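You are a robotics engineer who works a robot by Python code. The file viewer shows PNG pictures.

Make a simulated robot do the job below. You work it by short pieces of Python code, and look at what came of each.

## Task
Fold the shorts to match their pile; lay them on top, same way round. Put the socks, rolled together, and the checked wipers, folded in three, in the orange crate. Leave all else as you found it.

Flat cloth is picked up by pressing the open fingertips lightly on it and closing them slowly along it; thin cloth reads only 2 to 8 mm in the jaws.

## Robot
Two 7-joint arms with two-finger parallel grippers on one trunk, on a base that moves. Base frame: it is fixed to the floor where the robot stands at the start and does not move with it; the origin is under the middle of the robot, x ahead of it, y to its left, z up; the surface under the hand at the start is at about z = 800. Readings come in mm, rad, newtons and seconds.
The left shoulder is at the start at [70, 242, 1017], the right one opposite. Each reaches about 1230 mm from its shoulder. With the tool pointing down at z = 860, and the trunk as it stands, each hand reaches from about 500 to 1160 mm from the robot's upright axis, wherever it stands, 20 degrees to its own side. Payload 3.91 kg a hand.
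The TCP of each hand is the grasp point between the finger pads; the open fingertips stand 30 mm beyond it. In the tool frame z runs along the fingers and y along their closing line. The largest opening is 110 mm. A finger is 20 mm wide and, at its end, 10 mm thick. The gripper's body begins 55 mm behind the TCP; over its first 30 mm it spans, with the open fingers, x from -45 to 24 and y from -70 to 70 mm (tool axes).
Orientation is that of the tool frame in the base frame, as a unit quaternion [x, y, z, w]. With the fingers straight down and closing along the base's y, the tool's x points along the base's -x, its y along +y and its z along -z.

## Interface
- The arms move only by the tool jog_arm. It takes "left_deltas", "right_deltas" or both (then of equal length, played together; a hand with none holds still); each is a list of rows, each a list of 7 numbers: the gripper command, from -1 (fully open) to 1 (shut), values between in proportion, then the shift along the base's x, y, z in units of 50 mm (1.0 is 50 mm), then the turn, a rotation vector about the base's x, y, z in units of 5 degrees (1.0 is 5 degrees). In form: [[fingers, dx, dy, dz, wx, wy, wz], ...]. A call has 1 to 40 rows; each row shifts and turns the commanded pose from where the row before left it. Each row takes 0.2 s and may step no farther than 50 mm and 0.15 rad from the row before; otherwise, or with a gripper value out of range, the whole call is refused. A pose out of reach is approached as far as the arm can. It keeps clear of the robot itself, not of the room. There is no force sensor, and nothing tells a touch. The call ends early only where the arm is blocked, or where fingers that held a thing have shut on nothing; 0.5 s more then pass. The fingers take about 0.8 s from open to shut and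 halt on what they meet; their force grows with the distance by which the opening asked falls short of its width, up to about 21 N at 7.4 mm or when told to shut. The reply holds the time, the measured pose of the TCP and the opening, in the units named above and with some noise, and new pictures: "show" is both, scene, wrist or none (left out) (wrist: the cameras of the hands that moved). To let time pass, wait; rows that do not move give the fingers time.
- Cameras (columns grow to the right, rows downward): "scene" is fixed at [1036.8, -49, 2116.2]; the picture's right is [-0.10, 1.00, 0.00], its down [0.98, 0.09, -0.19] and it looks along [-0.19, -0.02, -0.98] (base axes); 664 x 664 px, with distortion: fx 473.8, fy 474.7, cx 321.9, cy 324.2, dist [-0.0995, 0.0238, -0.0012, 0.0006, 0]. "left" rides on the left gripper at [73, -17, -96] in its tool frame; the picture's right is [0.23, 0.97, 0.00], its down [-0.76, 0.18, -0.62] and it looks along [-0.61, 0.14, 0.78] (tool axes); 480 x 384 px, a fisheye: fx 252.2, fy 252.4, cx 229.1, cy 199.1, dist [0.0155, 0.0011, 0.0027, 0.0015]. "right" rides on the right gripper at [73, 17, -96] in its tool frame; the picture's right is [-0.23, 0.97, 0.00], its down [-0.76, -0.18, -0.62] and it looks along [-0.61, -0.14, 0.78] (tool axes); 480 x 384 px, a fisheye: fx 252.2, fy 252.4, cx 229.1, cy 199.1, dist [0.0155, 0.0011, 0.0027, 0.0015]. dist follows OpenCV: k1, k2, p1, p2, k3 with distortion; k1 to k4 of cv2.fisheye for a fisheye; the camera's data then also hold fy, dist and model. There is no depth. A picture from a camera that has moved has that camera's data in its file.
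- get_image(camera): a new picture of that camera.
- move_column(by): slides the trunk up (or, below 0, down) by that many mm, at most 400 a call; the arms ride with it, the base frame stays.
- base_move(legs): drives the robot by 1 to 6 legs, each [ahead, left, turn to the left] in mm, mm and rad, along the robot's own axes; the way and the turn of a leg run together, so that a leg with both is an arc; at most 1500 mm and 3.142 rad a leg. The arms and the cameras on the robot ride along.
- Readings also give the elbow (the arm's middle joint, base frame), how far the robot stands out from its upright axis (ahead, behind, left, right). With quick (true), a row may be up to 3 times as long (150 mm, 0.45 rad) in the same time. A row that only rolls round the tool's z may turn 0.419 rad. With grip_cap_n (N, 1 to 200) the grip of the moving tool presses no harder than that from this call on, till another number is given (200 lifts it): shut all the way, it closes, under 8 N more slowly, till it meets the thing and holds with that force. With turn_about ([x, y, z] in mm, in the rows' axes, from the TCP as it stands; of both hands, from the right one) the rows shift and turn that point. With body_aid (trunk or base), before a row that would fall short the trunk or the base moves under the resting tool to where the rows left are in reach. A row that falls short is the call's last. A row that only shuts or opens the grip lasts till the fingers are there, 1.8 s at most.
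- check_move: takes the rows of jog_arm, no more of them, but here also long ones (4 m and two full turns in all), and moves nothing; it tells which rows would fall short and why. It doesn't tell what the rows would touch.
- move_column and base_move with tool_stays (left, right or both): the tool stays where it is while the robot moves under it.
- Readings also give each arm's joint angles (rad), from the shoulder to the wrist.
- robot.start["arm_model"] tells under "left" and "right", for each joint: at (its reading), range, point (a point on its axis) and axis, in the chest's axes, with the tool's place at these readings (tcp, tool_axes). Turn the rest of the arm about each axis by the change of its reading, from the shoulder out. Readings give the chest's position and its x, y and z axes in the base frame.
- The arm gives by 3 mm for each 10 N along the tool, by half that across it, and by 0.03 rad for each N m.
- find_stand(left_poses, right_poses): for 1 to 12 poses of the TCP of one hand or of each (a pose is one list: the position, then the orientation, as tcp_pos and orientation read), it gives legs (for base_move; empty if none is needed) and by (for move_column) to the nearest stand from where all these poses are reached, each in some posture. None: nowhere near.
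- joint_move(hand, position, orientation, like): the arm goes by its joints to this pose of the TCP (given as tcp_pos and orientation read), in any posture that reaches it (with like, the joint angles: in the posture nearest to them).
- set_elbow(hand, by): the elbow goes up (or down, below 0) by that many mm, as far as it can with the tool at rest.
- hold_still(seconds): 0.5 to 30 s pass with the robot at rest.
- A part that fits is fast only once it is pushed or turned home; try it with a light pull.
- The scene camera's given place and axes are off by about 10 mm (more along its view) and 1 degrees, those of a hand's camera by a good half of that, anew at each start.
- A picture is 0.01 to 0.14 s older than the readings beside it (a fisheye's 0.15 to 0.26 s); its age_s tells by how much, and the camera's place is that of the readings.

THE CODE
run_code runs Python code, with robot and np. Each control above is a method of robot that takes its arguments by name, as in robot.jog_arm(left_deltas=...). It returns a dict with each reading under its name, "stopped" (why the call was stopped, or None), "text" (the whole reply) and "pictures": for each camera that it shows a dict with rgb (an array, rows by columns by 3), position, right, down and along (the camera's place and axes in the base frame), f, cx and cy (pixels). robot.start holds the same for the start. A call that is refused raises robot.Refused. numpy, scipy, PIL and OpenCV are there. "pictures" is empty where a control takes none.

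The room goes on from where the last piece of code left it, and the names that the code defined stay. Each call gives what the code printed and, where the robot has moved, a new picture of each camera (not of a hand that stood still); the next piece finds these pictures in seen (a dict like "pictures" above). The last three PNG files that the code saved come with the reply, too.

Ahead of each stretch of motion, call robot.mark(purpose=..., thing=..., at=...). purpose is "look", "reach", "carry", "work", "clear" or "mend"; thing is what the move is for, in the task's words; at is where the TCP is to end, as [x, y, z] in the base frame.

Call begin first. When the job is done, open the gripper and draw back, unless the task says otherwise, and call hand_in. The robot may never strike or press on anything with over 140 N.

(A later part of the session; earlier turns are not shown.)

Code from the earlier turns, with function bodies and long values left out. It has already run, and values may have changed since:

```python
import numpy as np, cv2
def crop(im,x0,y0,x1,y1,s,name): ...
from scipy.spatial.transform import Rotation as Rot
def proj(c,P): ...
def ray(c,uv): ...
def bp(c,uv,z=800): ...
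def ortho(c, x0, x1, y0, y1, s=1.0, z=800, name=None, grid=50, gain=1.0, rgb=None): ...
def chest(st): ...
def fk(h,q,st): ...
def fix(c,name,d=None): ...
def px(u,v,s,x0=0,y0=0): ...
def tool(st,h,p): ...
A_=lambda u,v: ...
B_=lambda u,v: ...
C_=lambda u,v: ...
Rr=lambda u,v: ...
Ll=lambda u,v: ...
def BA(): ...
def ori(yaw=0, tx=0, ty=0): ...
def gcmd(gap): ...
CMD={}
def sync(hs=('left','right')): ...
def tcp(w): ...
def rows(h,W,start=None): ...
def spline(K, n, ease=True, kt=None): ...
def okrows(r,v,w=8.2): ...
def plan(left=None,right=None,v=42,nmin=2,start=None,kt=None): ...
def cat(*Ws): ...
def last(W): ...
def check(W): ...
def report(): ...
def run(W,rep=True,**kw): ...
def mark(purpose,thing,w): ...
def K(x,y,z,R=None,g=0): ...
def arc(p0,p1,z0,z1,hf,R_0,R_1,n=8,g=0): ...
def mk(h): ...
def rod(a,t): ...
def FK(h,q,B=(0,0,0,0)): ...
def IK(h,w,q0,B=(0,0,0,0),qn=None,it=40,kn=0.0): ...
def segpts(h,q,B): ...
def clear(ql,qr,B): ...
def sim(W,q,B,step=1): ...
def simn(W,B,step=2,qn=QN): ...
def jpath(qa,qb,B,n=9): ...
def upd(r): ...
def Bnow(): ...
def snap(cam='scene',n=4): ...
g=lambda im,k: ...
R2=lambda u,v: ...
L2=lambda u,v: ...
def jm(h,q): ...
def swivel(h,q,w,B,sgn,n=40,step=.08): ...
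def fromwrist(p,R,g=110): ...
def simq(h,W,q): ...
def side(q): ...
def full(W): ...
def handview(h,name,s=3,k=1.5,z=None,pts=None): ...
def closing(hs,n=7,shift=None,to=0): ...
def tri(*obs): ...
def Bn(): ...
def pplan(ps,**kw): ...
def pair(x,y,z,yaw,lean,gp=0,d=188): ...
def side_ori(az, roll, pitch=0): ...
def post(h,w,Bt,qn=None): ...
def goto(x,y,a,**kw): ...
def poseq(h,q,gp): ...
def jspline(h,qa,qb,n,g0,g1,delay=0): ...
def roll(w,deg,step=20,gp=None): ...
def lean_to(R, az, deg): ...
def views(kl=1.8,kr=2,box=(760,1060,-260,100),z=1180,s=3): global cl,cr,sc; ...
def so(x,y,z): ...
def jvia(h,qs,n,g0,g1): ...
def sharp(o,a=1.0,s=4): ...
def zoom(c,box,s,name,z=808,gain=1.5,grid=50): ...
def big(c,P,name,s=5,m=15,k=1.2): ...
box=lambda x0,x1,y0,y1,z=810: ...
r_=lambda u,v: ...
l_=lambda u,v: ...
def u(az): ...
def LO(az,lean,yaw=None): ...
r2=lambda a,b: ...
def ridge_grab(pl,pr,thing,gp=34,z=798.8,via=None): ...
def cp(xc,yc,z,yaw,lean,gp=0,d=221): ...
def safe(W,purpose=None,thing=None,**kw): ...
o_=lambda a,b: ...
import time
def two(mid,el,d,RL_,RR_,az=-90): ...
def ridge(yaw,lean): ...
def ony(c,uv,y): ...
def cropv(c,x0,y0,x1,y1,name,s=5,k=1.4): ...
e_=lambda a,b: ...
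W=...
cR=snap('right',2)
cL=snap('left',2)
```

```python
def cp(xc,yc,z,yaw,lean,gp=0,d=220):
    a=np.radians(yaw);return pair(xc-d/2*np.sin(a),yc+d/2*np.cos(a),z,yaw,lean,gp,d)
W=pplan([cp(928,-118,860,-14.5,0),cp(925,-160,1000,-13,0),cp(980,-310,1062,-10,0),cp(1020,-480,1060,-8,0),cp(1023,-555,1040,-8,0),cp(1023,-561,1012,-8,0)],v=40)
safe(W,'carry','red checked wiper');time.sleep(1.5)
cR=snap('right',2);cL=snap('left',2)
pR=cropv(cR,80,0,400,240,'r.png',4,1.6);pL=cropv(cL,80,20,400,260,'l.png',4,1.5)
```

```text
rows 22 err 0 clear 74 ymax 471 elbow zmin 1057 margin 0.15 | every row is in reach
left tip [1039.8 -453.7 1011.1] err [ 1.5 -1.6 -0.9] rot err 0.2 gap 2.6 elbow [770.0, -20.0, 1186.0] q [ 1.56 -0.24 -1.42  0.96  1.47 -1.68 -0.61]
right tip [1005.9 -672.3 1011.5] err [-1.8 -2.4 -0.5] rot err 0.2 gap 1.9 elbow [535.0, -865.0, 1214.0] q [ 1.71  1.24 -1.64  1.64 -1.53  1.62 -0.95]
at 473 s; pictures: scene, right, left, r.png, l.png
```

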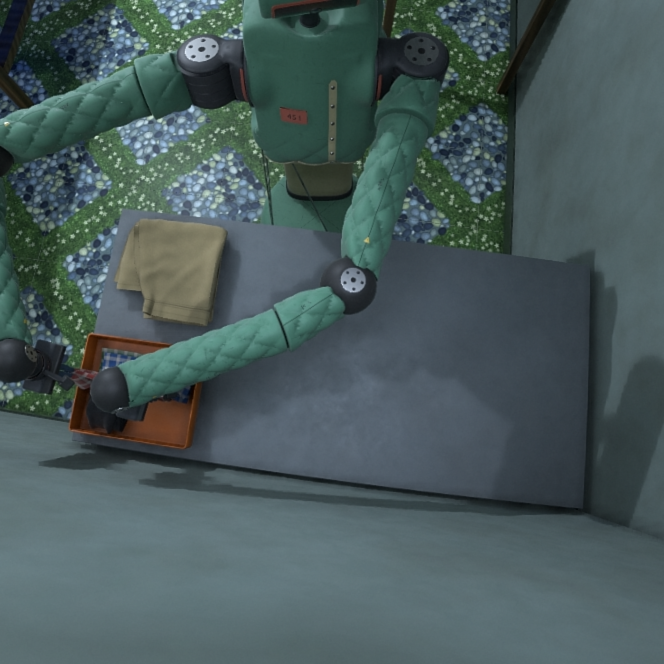

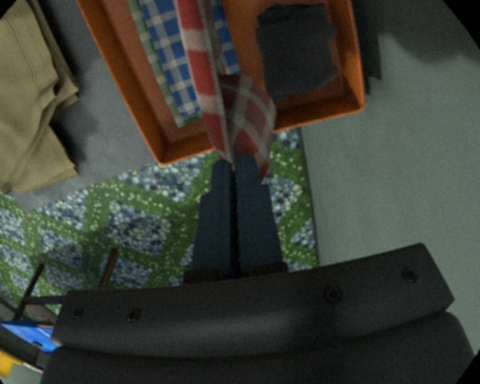

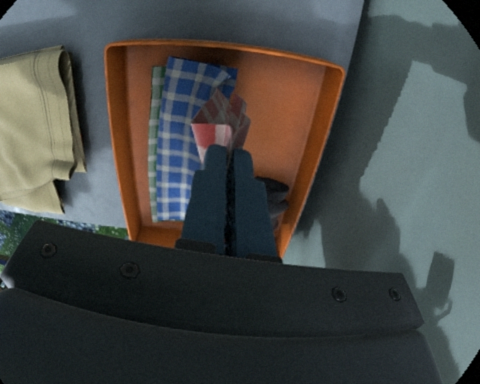

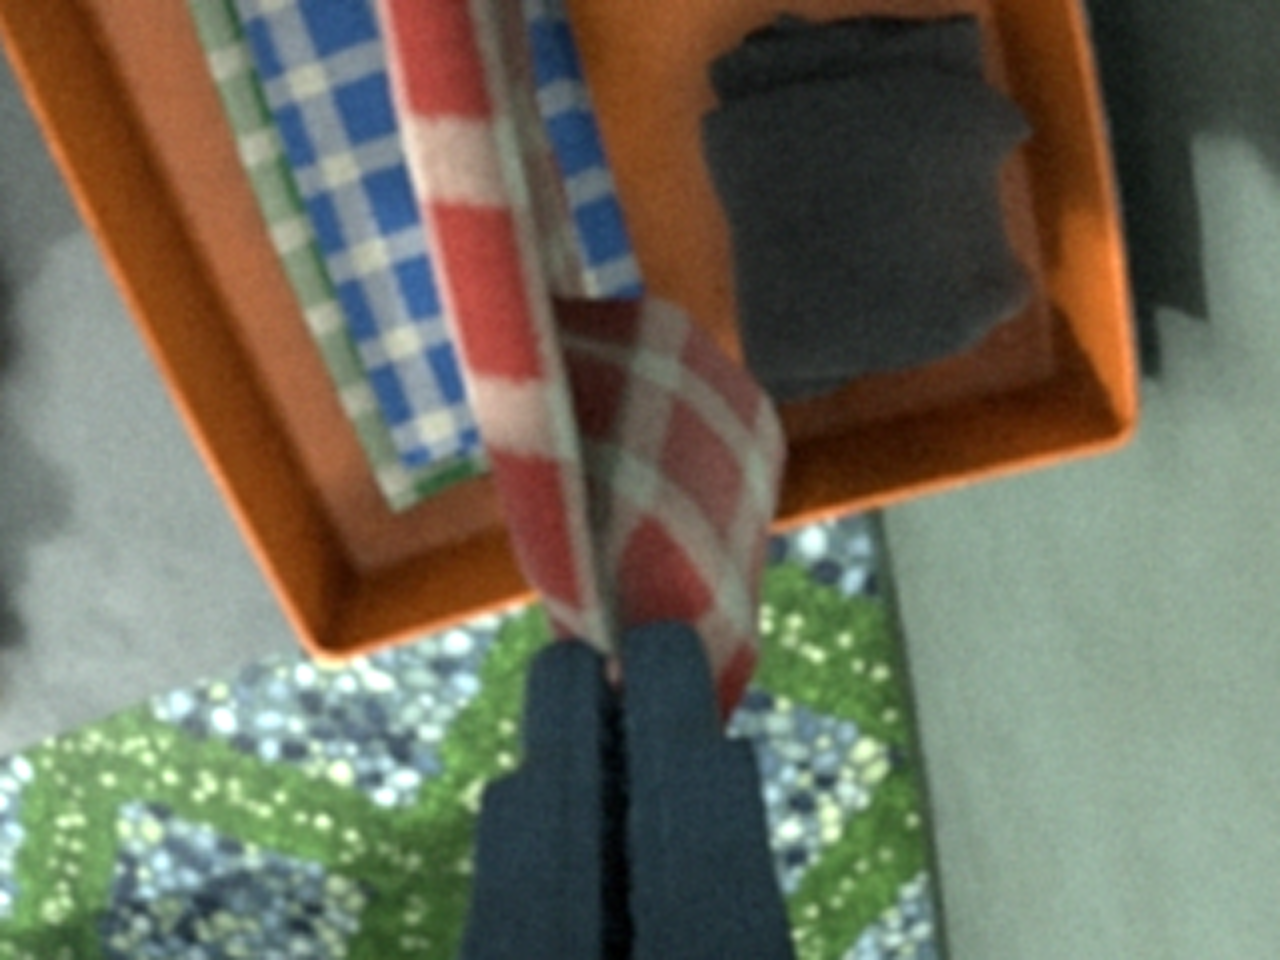

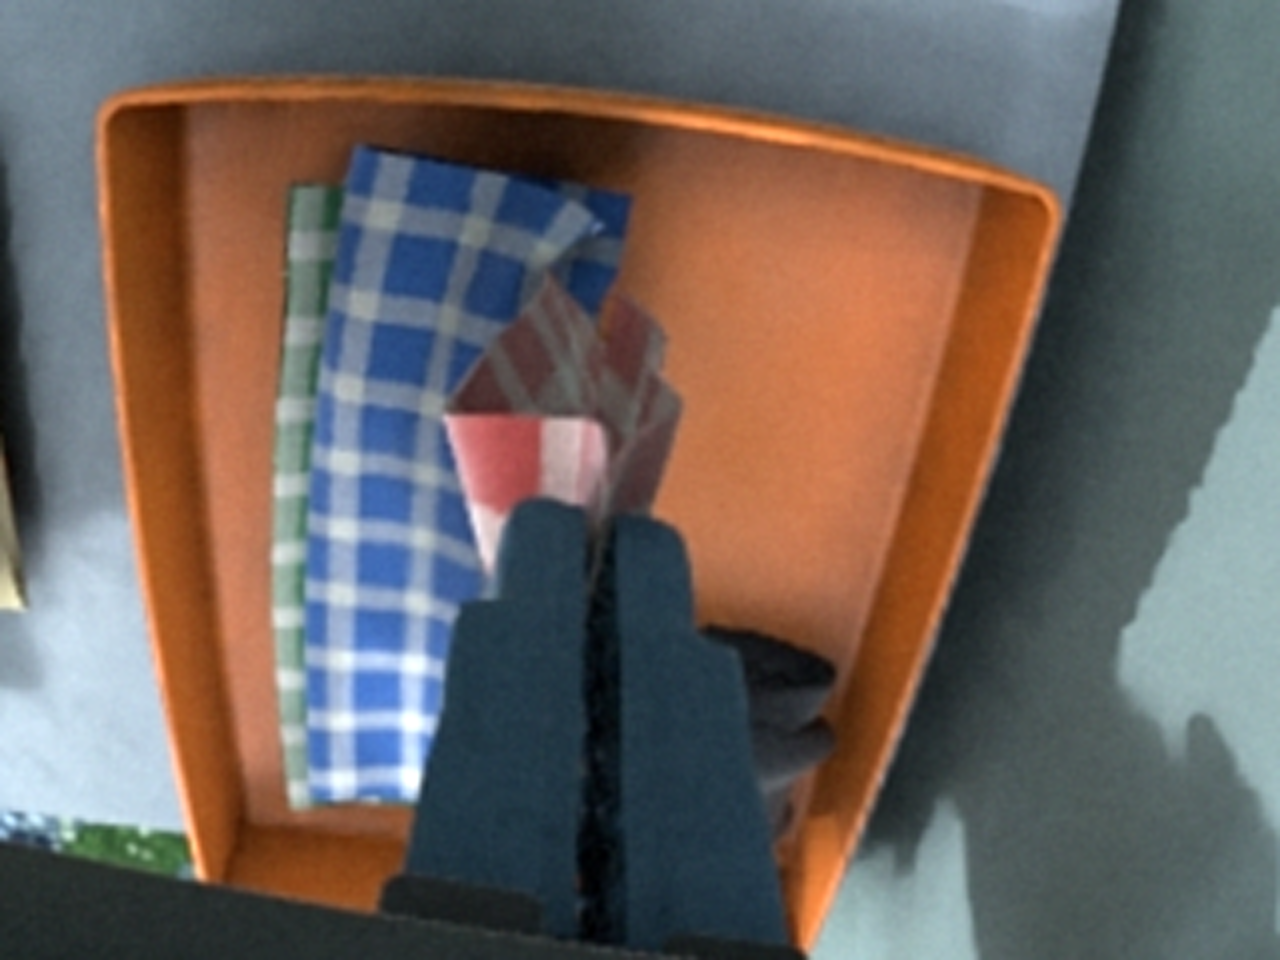

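```python
time.sleep(3)
cR=snap('right',4);cL=snap('left',4);cS=snap('scene',4)
pR=cropv(cR,150,0,310,200,'r.png',6,1.9);pL=cropv(cL,170,60,290,180,'l.png',9,1.8);cropv(cS,40,340,200,450,'s.png',7,1.6)
```

```text
at 473 s; pictures: r.png, l.png, s.png
```

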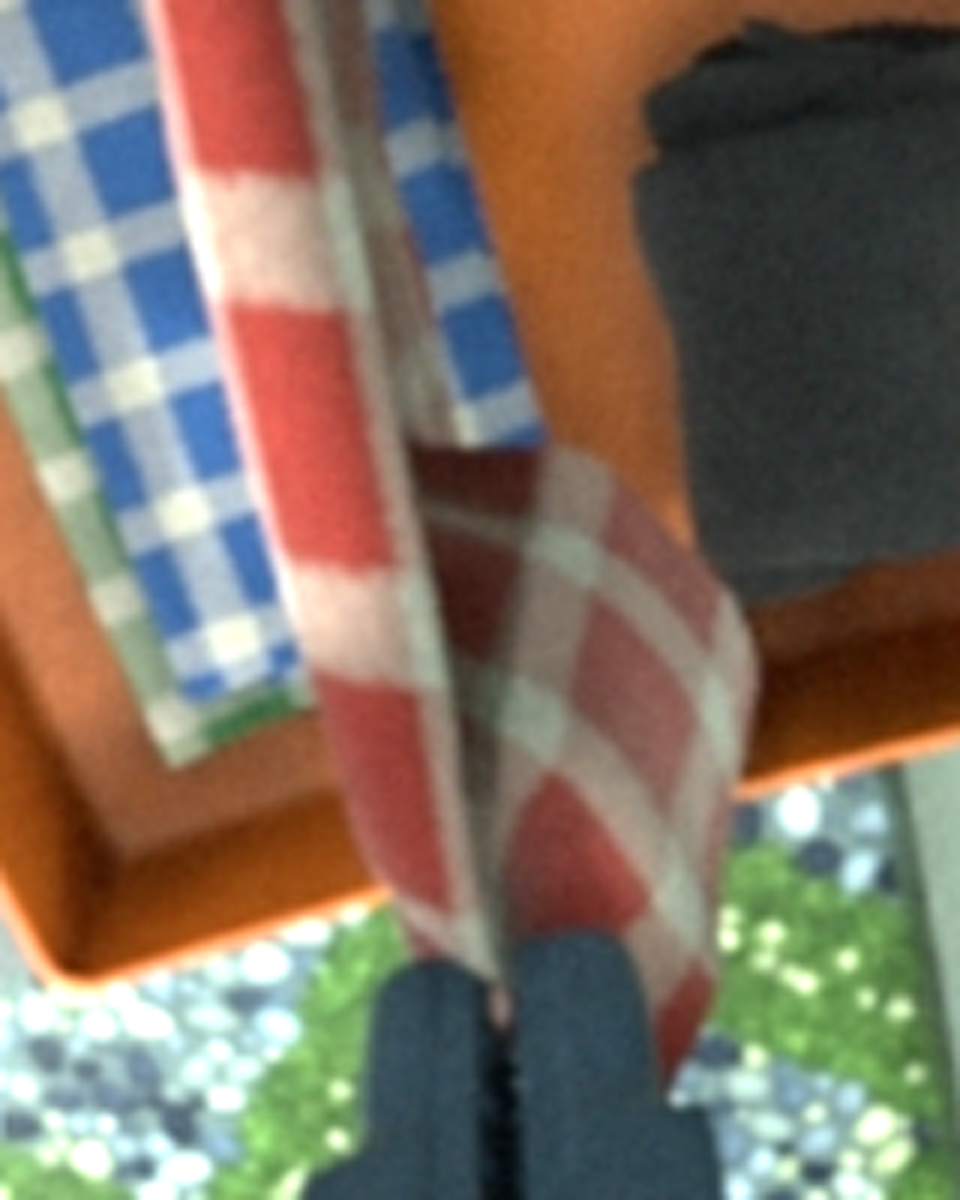

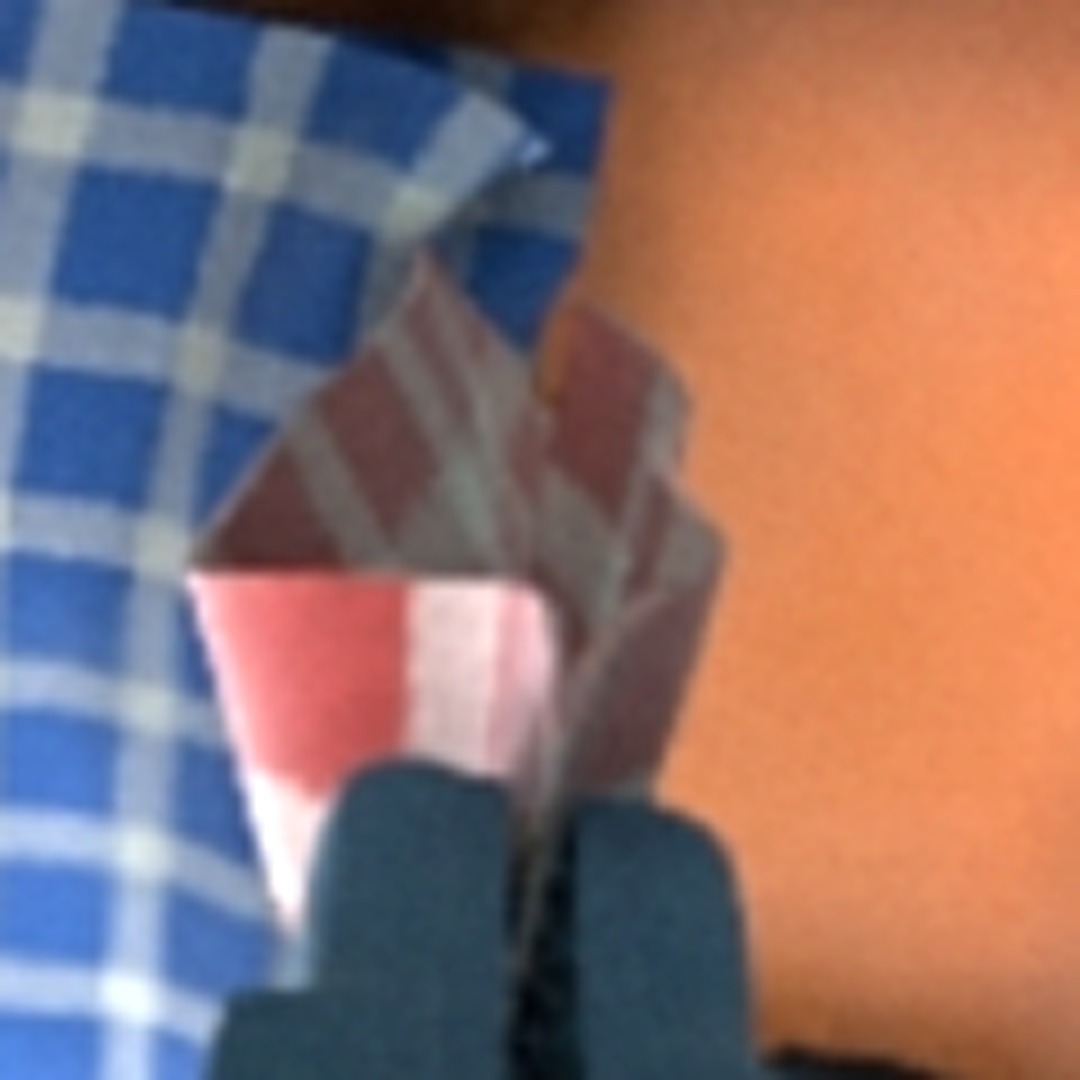

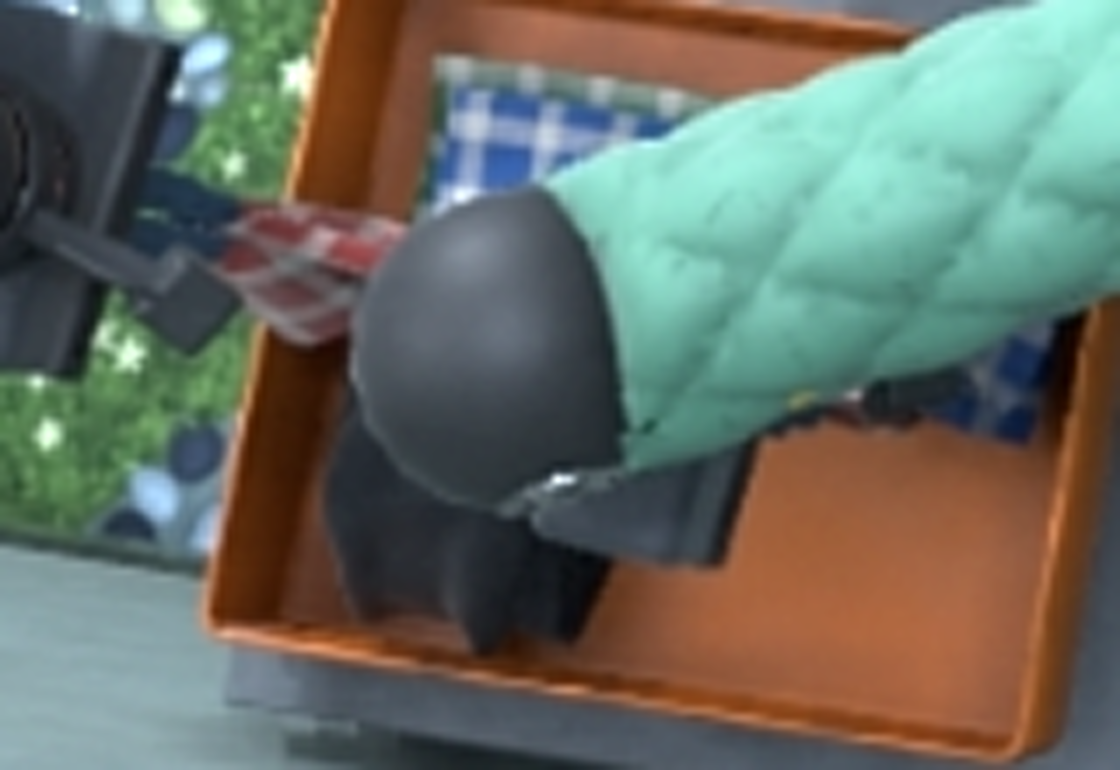

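```python
print(bp(cL,px(430,250,*pL),850),bp(cL,px(580,295,*pL),935),bp(cR,px(450,440,*pR),840),bp(cR,px(755,680,*pR),940))
W=pplan([cp(1020,-559,990,-8,0),cp(975,-558,955,-7,-5),cp(938,-558,925,-6,-15),cp(922,-558,915,-5.5,-20)],v=18)
safe(W,'work','red checked wiper')
cR=snap('right',3);cL=snap('left',3);cS=snap('scene',4);ortho(cS,870,1100,-740,-390,3.4,z=822,name='o.png',gain=1.7,grid=25)
pR=cropv(cR,160,0,440,220,'r.png',4.5,1.8);pL=cropv(cL,150,60,410,260,'l.png',5,1.8)
```

```text
[[1028.54 -449.42  850.  ]] [[1043.68 -431.8   935.  ]] [[1009.13 -648.58  840.  ]] [[1042.7  -675.41  940.  ]]
rows 12 err 0 clear 75 ymax 161 elbow zmin 1095 margin 0.15 | every row is in reach
left tip [ 933.5 -447.9  914.5] err [ 0.9  0.6 -0.5] rot err 0.4 gap 2.6 elbow [767.0, -4.0, 1103.0] q [ 1.4  -0.21 -1.42  1.07  1.64 -1.79 -0.46]
right tip [ 910.  -668.9  914.8] err [-1.5 -1.4 -0.2] rot err 0.6 gap 1.9 elbow [519.0, -874.0, 1189.0] q [ 1.6   1.28 -1.71  1.69 -1.4   1.74 -0.96]
at 476 s; pictures: scene, right, left, o.png, r.png, l.png
```

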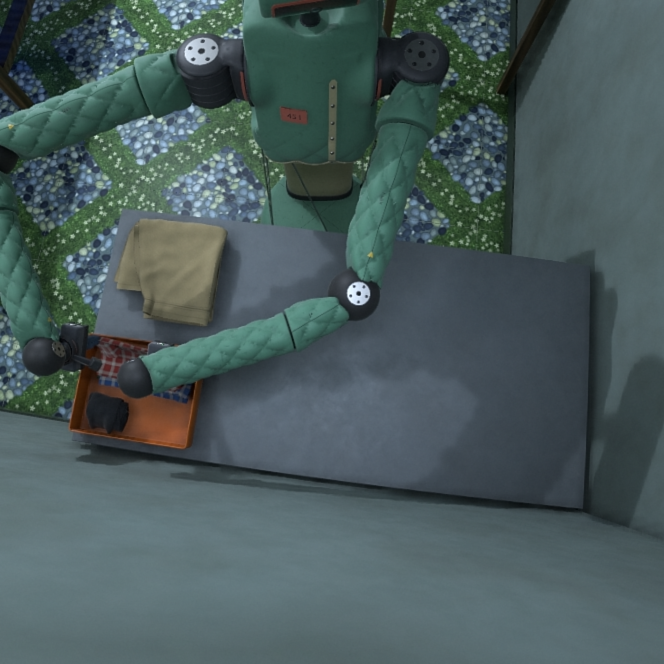

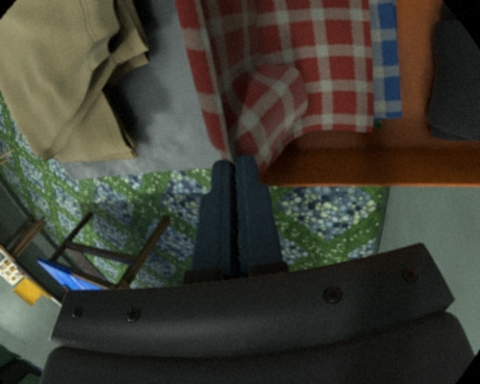

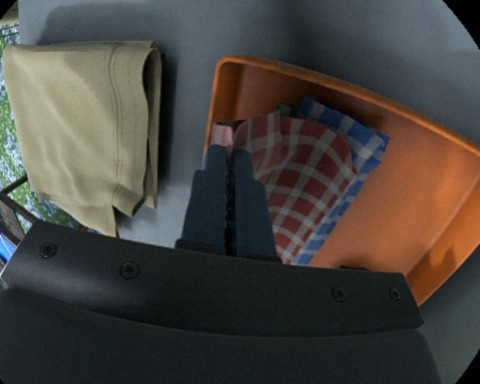

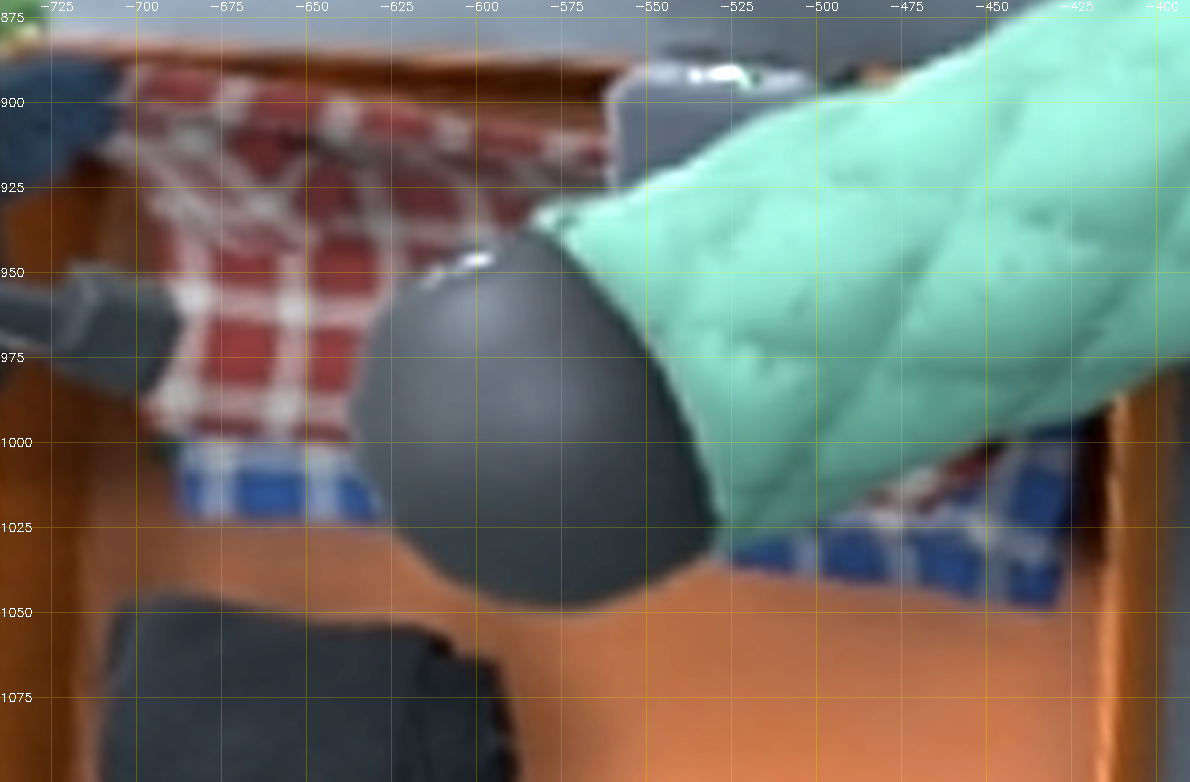

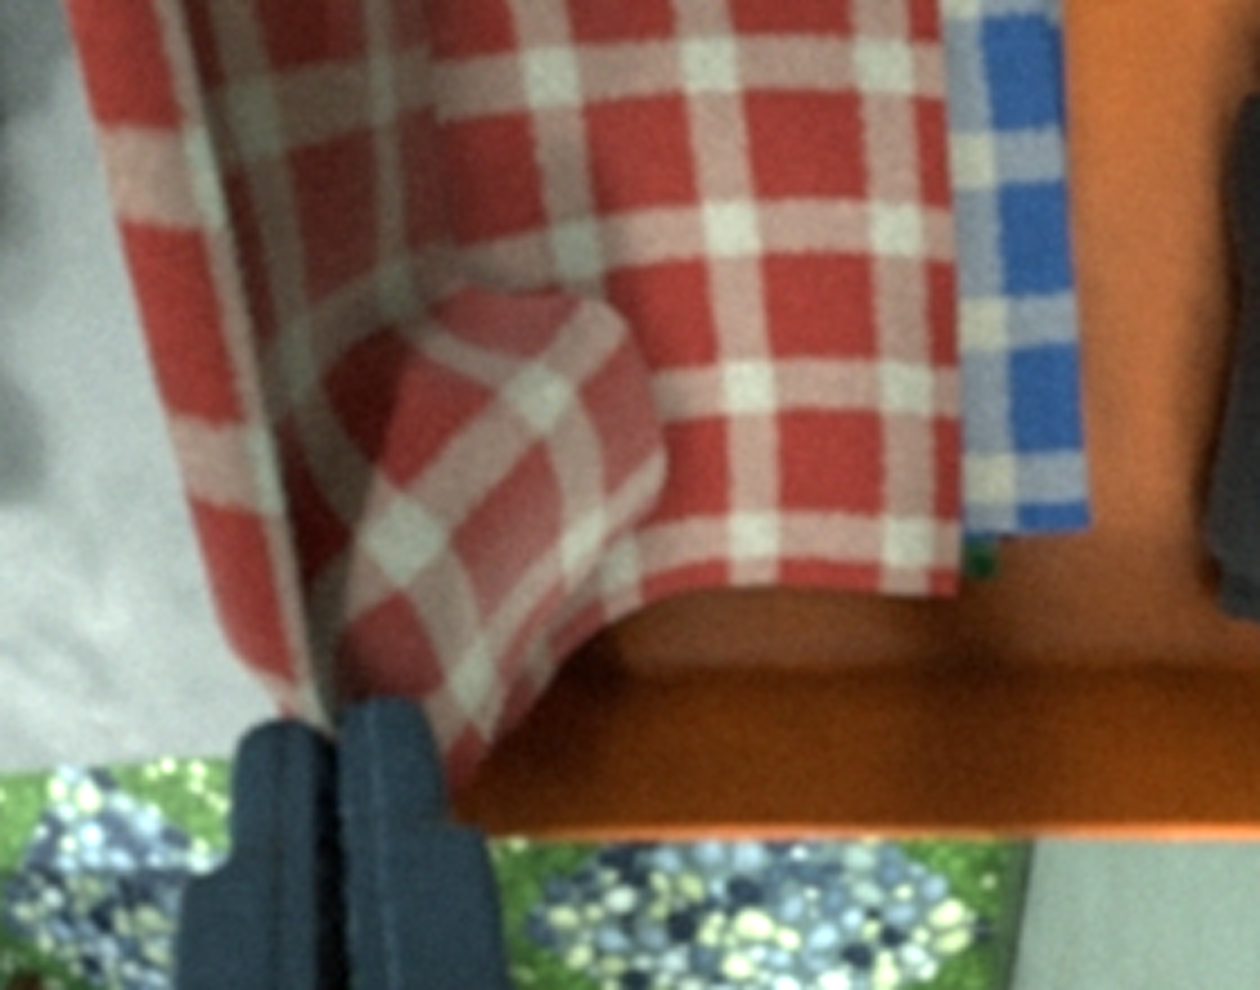

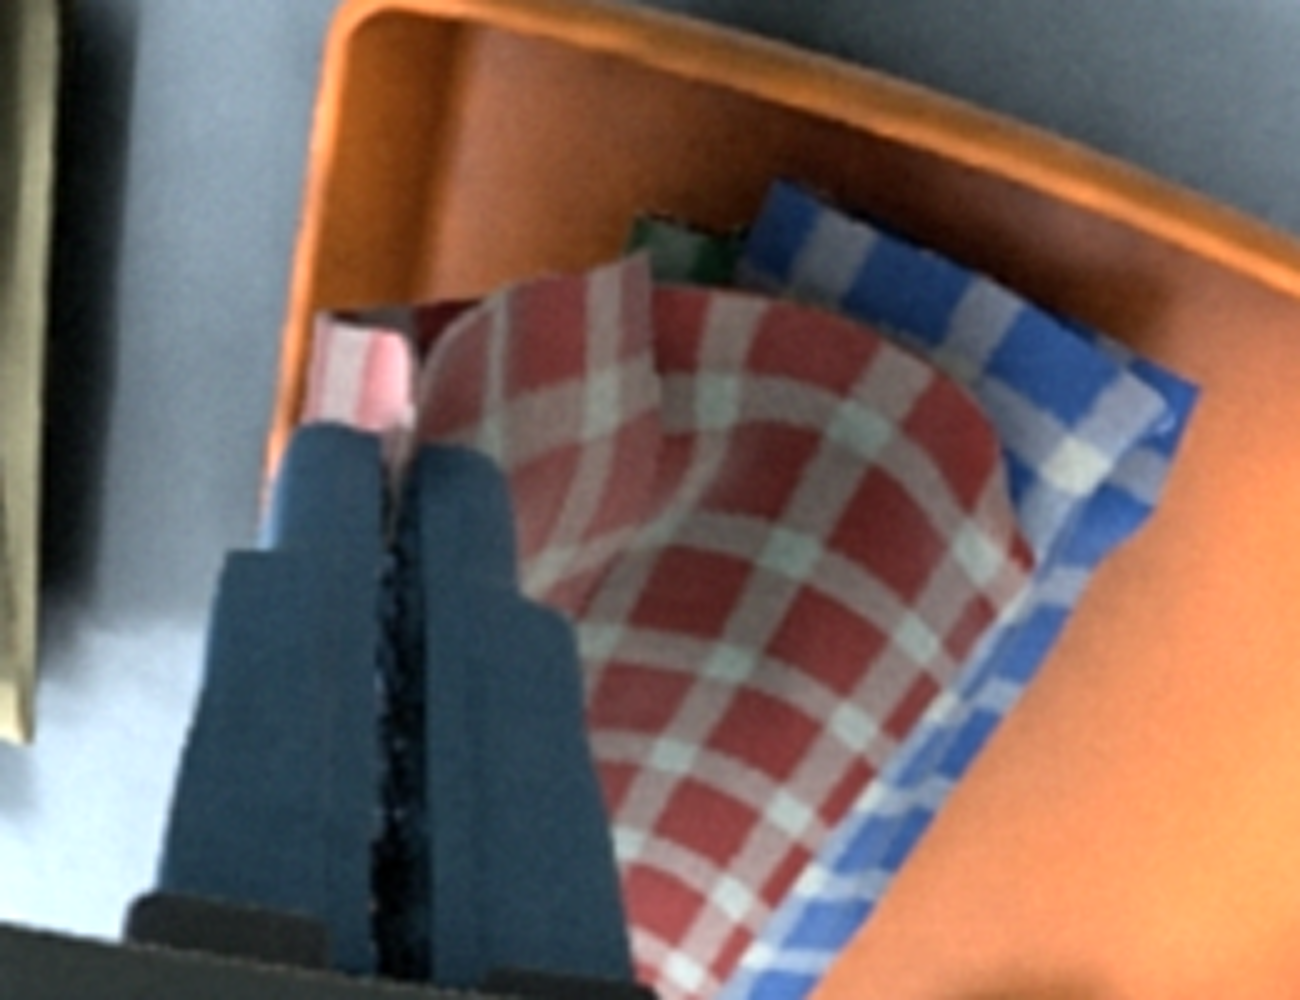

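```python
def cpr(xc,yc,z,yaw,lean,roll_,gp=0,d=220):
    p=cp(xc,yc,z,yaw,lean,gp,d)
    return {h:(p[h][0],Rot.from_rotvec(np.radians(roll_)*(1 if h=='left' else -1)*u(yaw))*p[h][1],gp) for h in p}
W=pplan([cpr(915,-558,908,-5.5,-22,12,0,223)],v=10)
safe(W,'work','red checked wiper')
cR=snap('right',3);cL=snap('left',3)
pR=cropv(cR,160,0,440,220,'r.png',4.5,1.8);pL=cropv(cL,150,60,410,260,'l.png',5,1.8)
```

```text
rows 2 err 0 clear 34 ymax 161 elbow zmin 1106 margin 0.07 | every row is in reach
left tip [ 927.9 -447.   908.7] err [2.3 0.  0.7] rot err 0.3 gap 2.6 elbow [762.0, -47.0, 1148.0] q [ 1.49 -0.29 -1.61  0.96  1.76 -1.86 -0.44]
right tip [ 903.5 -670.3  908.4] err [-0.8 -1.3  0.4] rot err 0.6 gap 1.9 elbow [540.0, -863.0, 1193.0] q [ 1.62  1.23 -1.76  1.71 -1.51  1.84 -0.86]
at 477 s; pictures: scene, right, left, r.png, l.png
```

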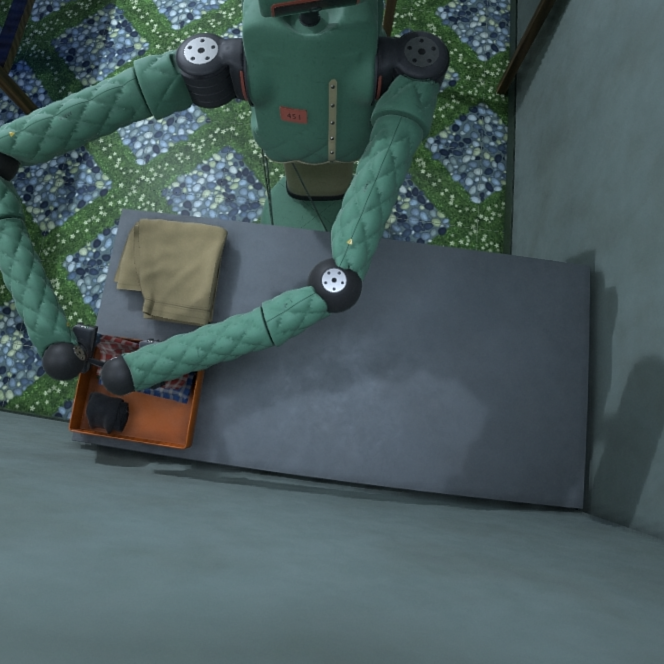

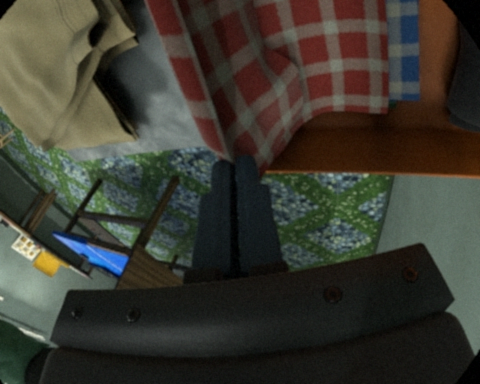

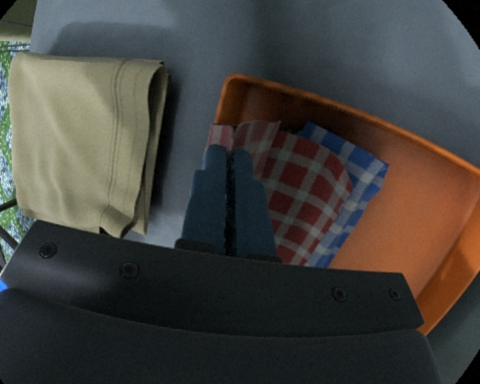

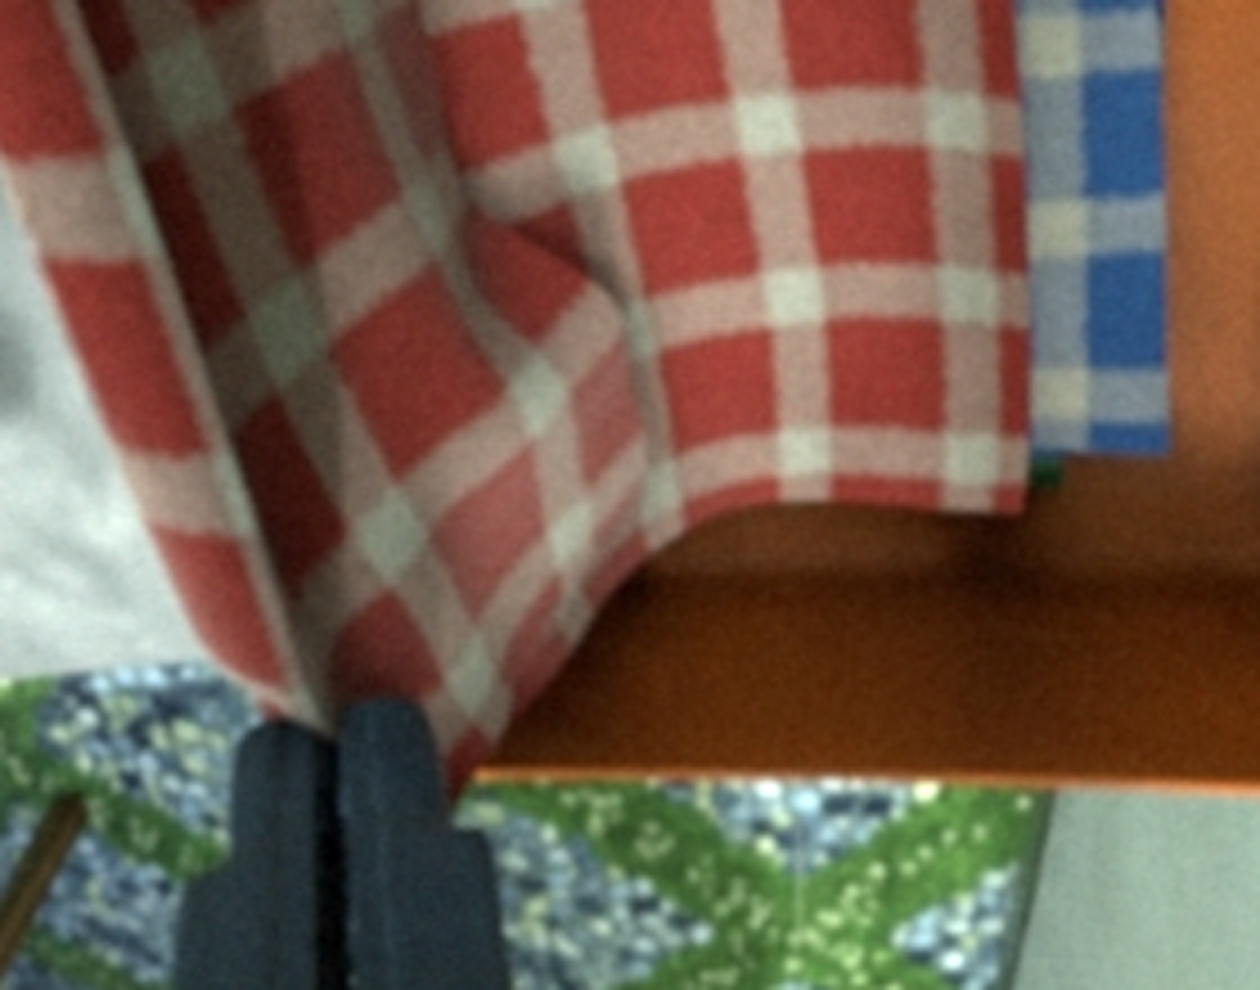

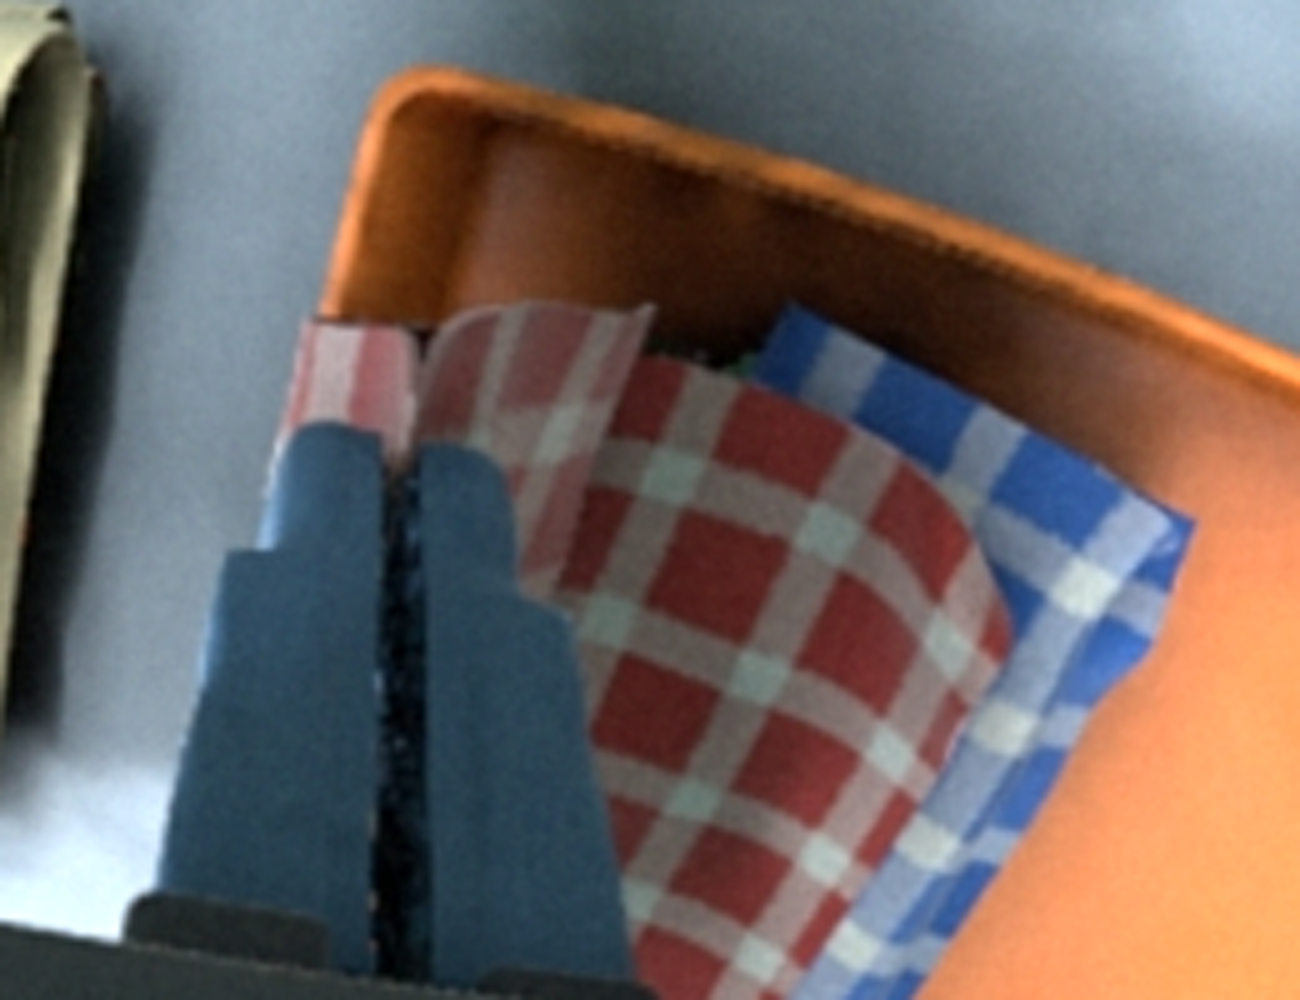

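```python
W=pplan([cpr(914,-560,893,-5.5,-25,12,0,222),cpr(922,-561,882,-5.5,-25,11,0,222),cpr(945,-562,875,-5.5,-23,9,0,222)],v=12)
safe(W,'work','red checked wiper')
cR=snap('right',3);cL=snap('left',3)
pR=cropv(cR,140,0,420,220,'r.png',4.5,2);pL=cropv(cL,150,60,410,260,'l.png',5,1.9)
```

```text
rows 7 err 0 clear 33 ymax 161 elbow zmin 1122 margin 0.05 | every row is in reach
left tip [ 957.  -451.5  874.6] err [ 1.3 -0.  -0.4] rot err 0.2 gap 2.6 elbow [754.0, -69.0, 1131.0] q [ 1.46 -0.33 -1.63  0.81  1.76 -1.83 -0.55]
right tip [ 933.2 -673.9  875.4] err [-1.2 -1.5  0.4] rot err 0.5 gap 1.9 elbow [563.0, -850.0, 1185.0] q [ 1.59  1.18 -1.79  1.61 -1.48  1.78 -0.93]
at 479 s; pictures: scene, right, left, r.png, l.png
```

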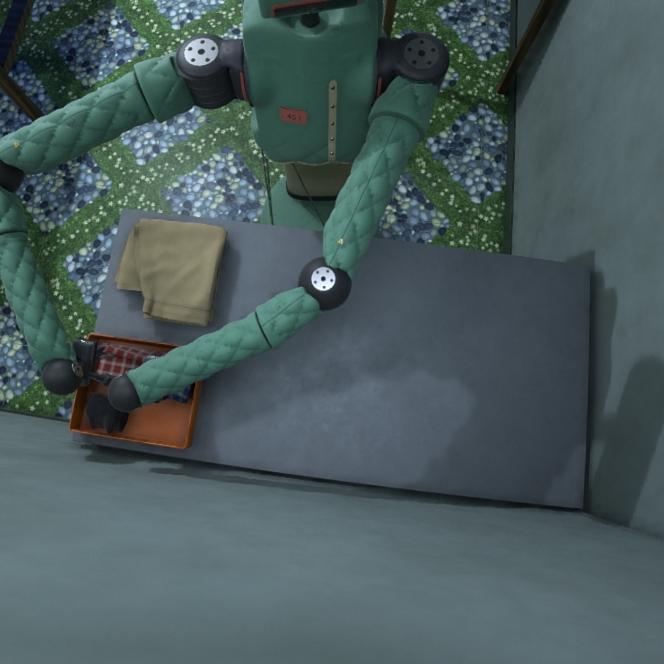

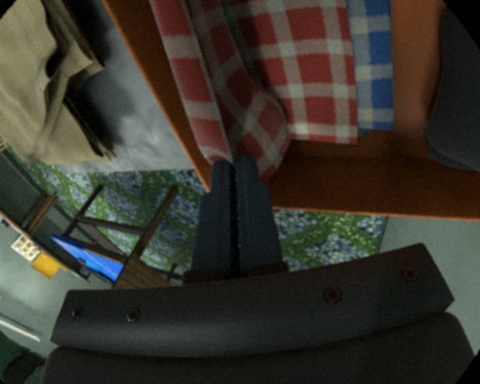

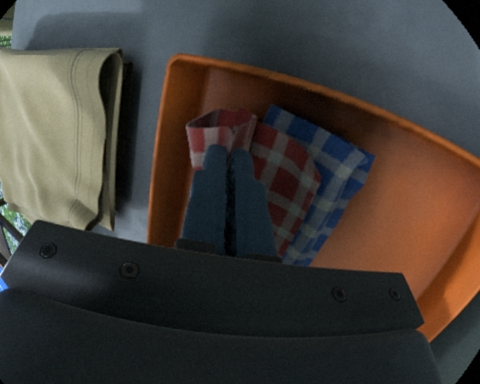

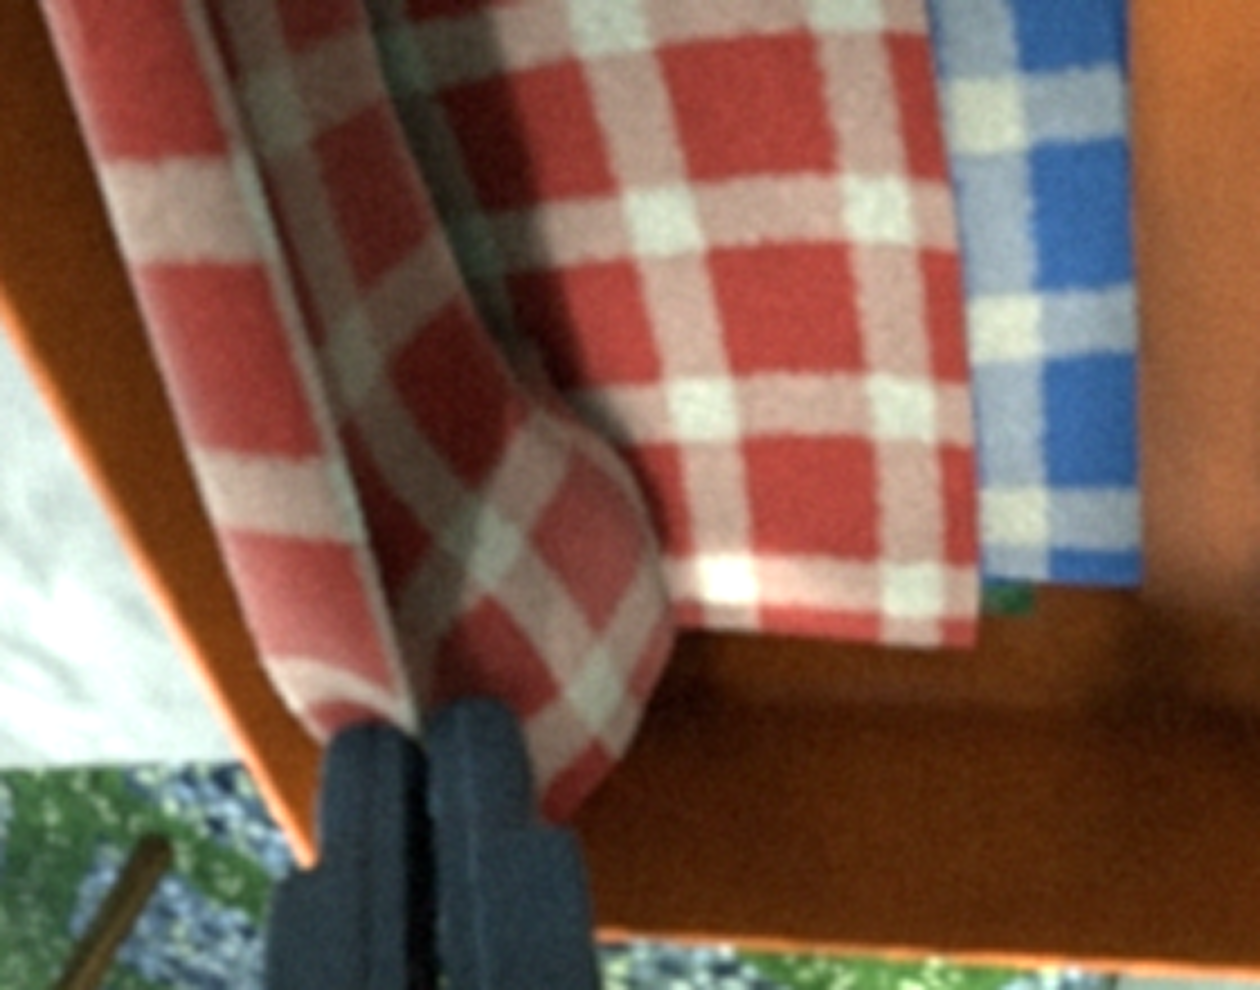

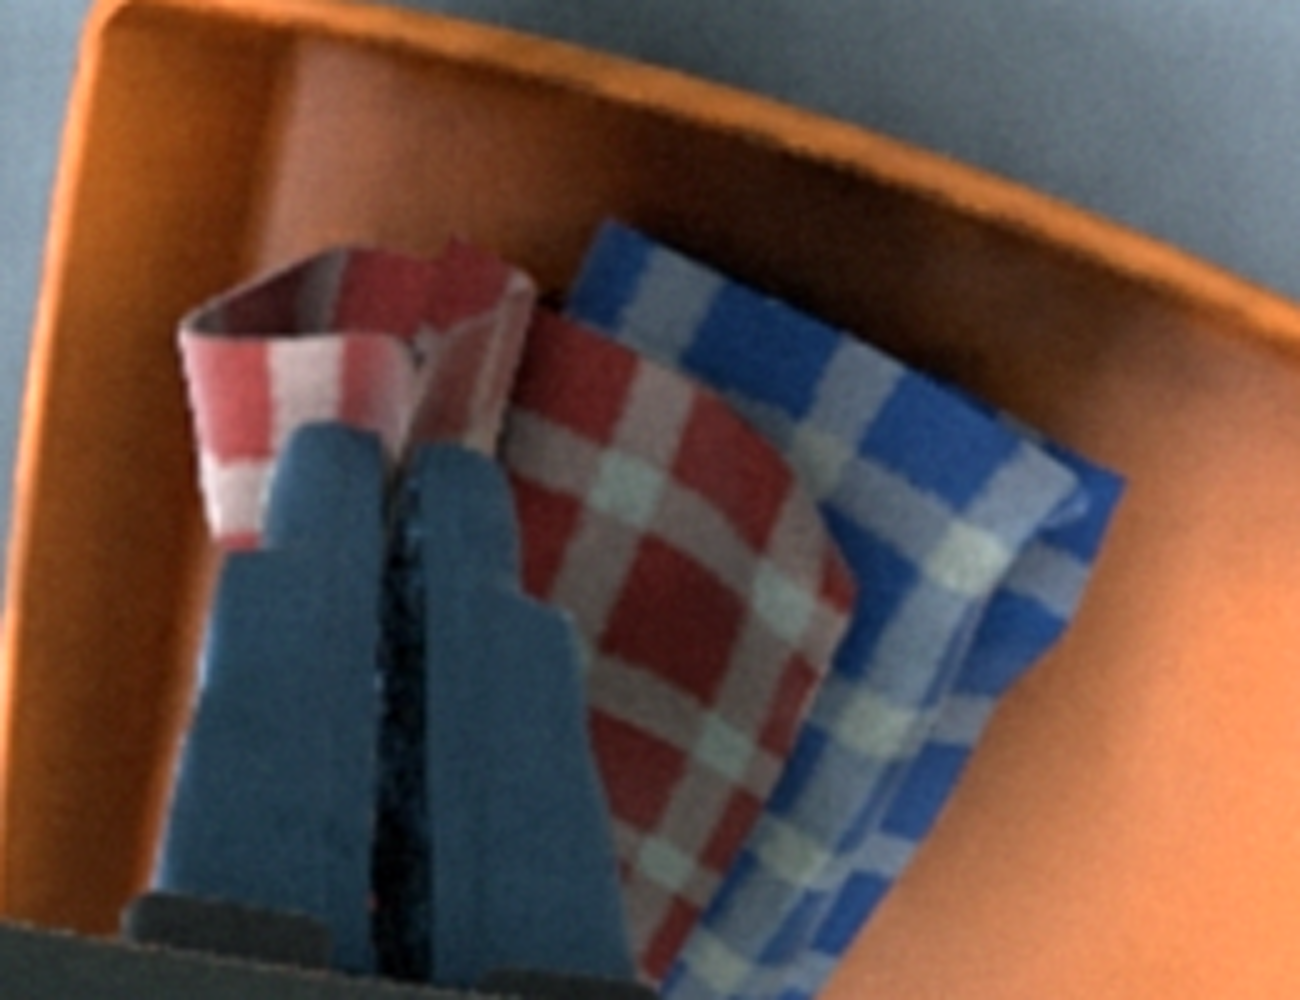

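```python
print(bp(cR,px(978,645,*pR),822),bp(cR,px(925,0,*pR),824),bp(cL,px(853,600,*pL),826),bp(cL,px(665,985,*pL),826))
W=pplan([cpr(974,-563,865,-5.5,-17,6,0,221),cpr(993,-563,848,-5.5,-12,3,0,221),cpr(999,-563,835,-5.5,-11,2,0,221)],v=14)
safe(W,'work','red checked wiper')
cR=snap('right',3);cL=snap('left',3)
pR=cropv(cR,90,0,370,220,'r.png',4.5,2);pL=cropv(cL,100,60,340,250,'l.png',5,1.9)
```

```text
[[ 998.83 -700.38  822.  ]] [[1003.95 -607.82  824.  ]] [[1012.88 -458.91  826.  ]] [[1006.94 -533.81  826.  ]]
rows 7 err 0 clear 44 ymax 161 elbow zmin 1113 margin 0.05 | every row is in reach
left tip [1010.8 -453.2  834.6] err [ 1.2 -0.2 -0.4] rot err 0.2 gap 2.6 elbow [758.0, -50.0, 1116.0] q [ 1.44 -0.29 -1.63  0.83  1.62 -1.6  -0.63]
right tip [ 987.1 -673.9  835.1] err [-1.3 -1.   0.1] rot err 0.4 gap 1.9 elbow [565.0, -849.0, 1170.0] q [ 1.52  1.18 -1.74  1.55 -1.53  1.53 -1.01]
at 481 s; pictures: scene, right, left, r.png, l.png
```

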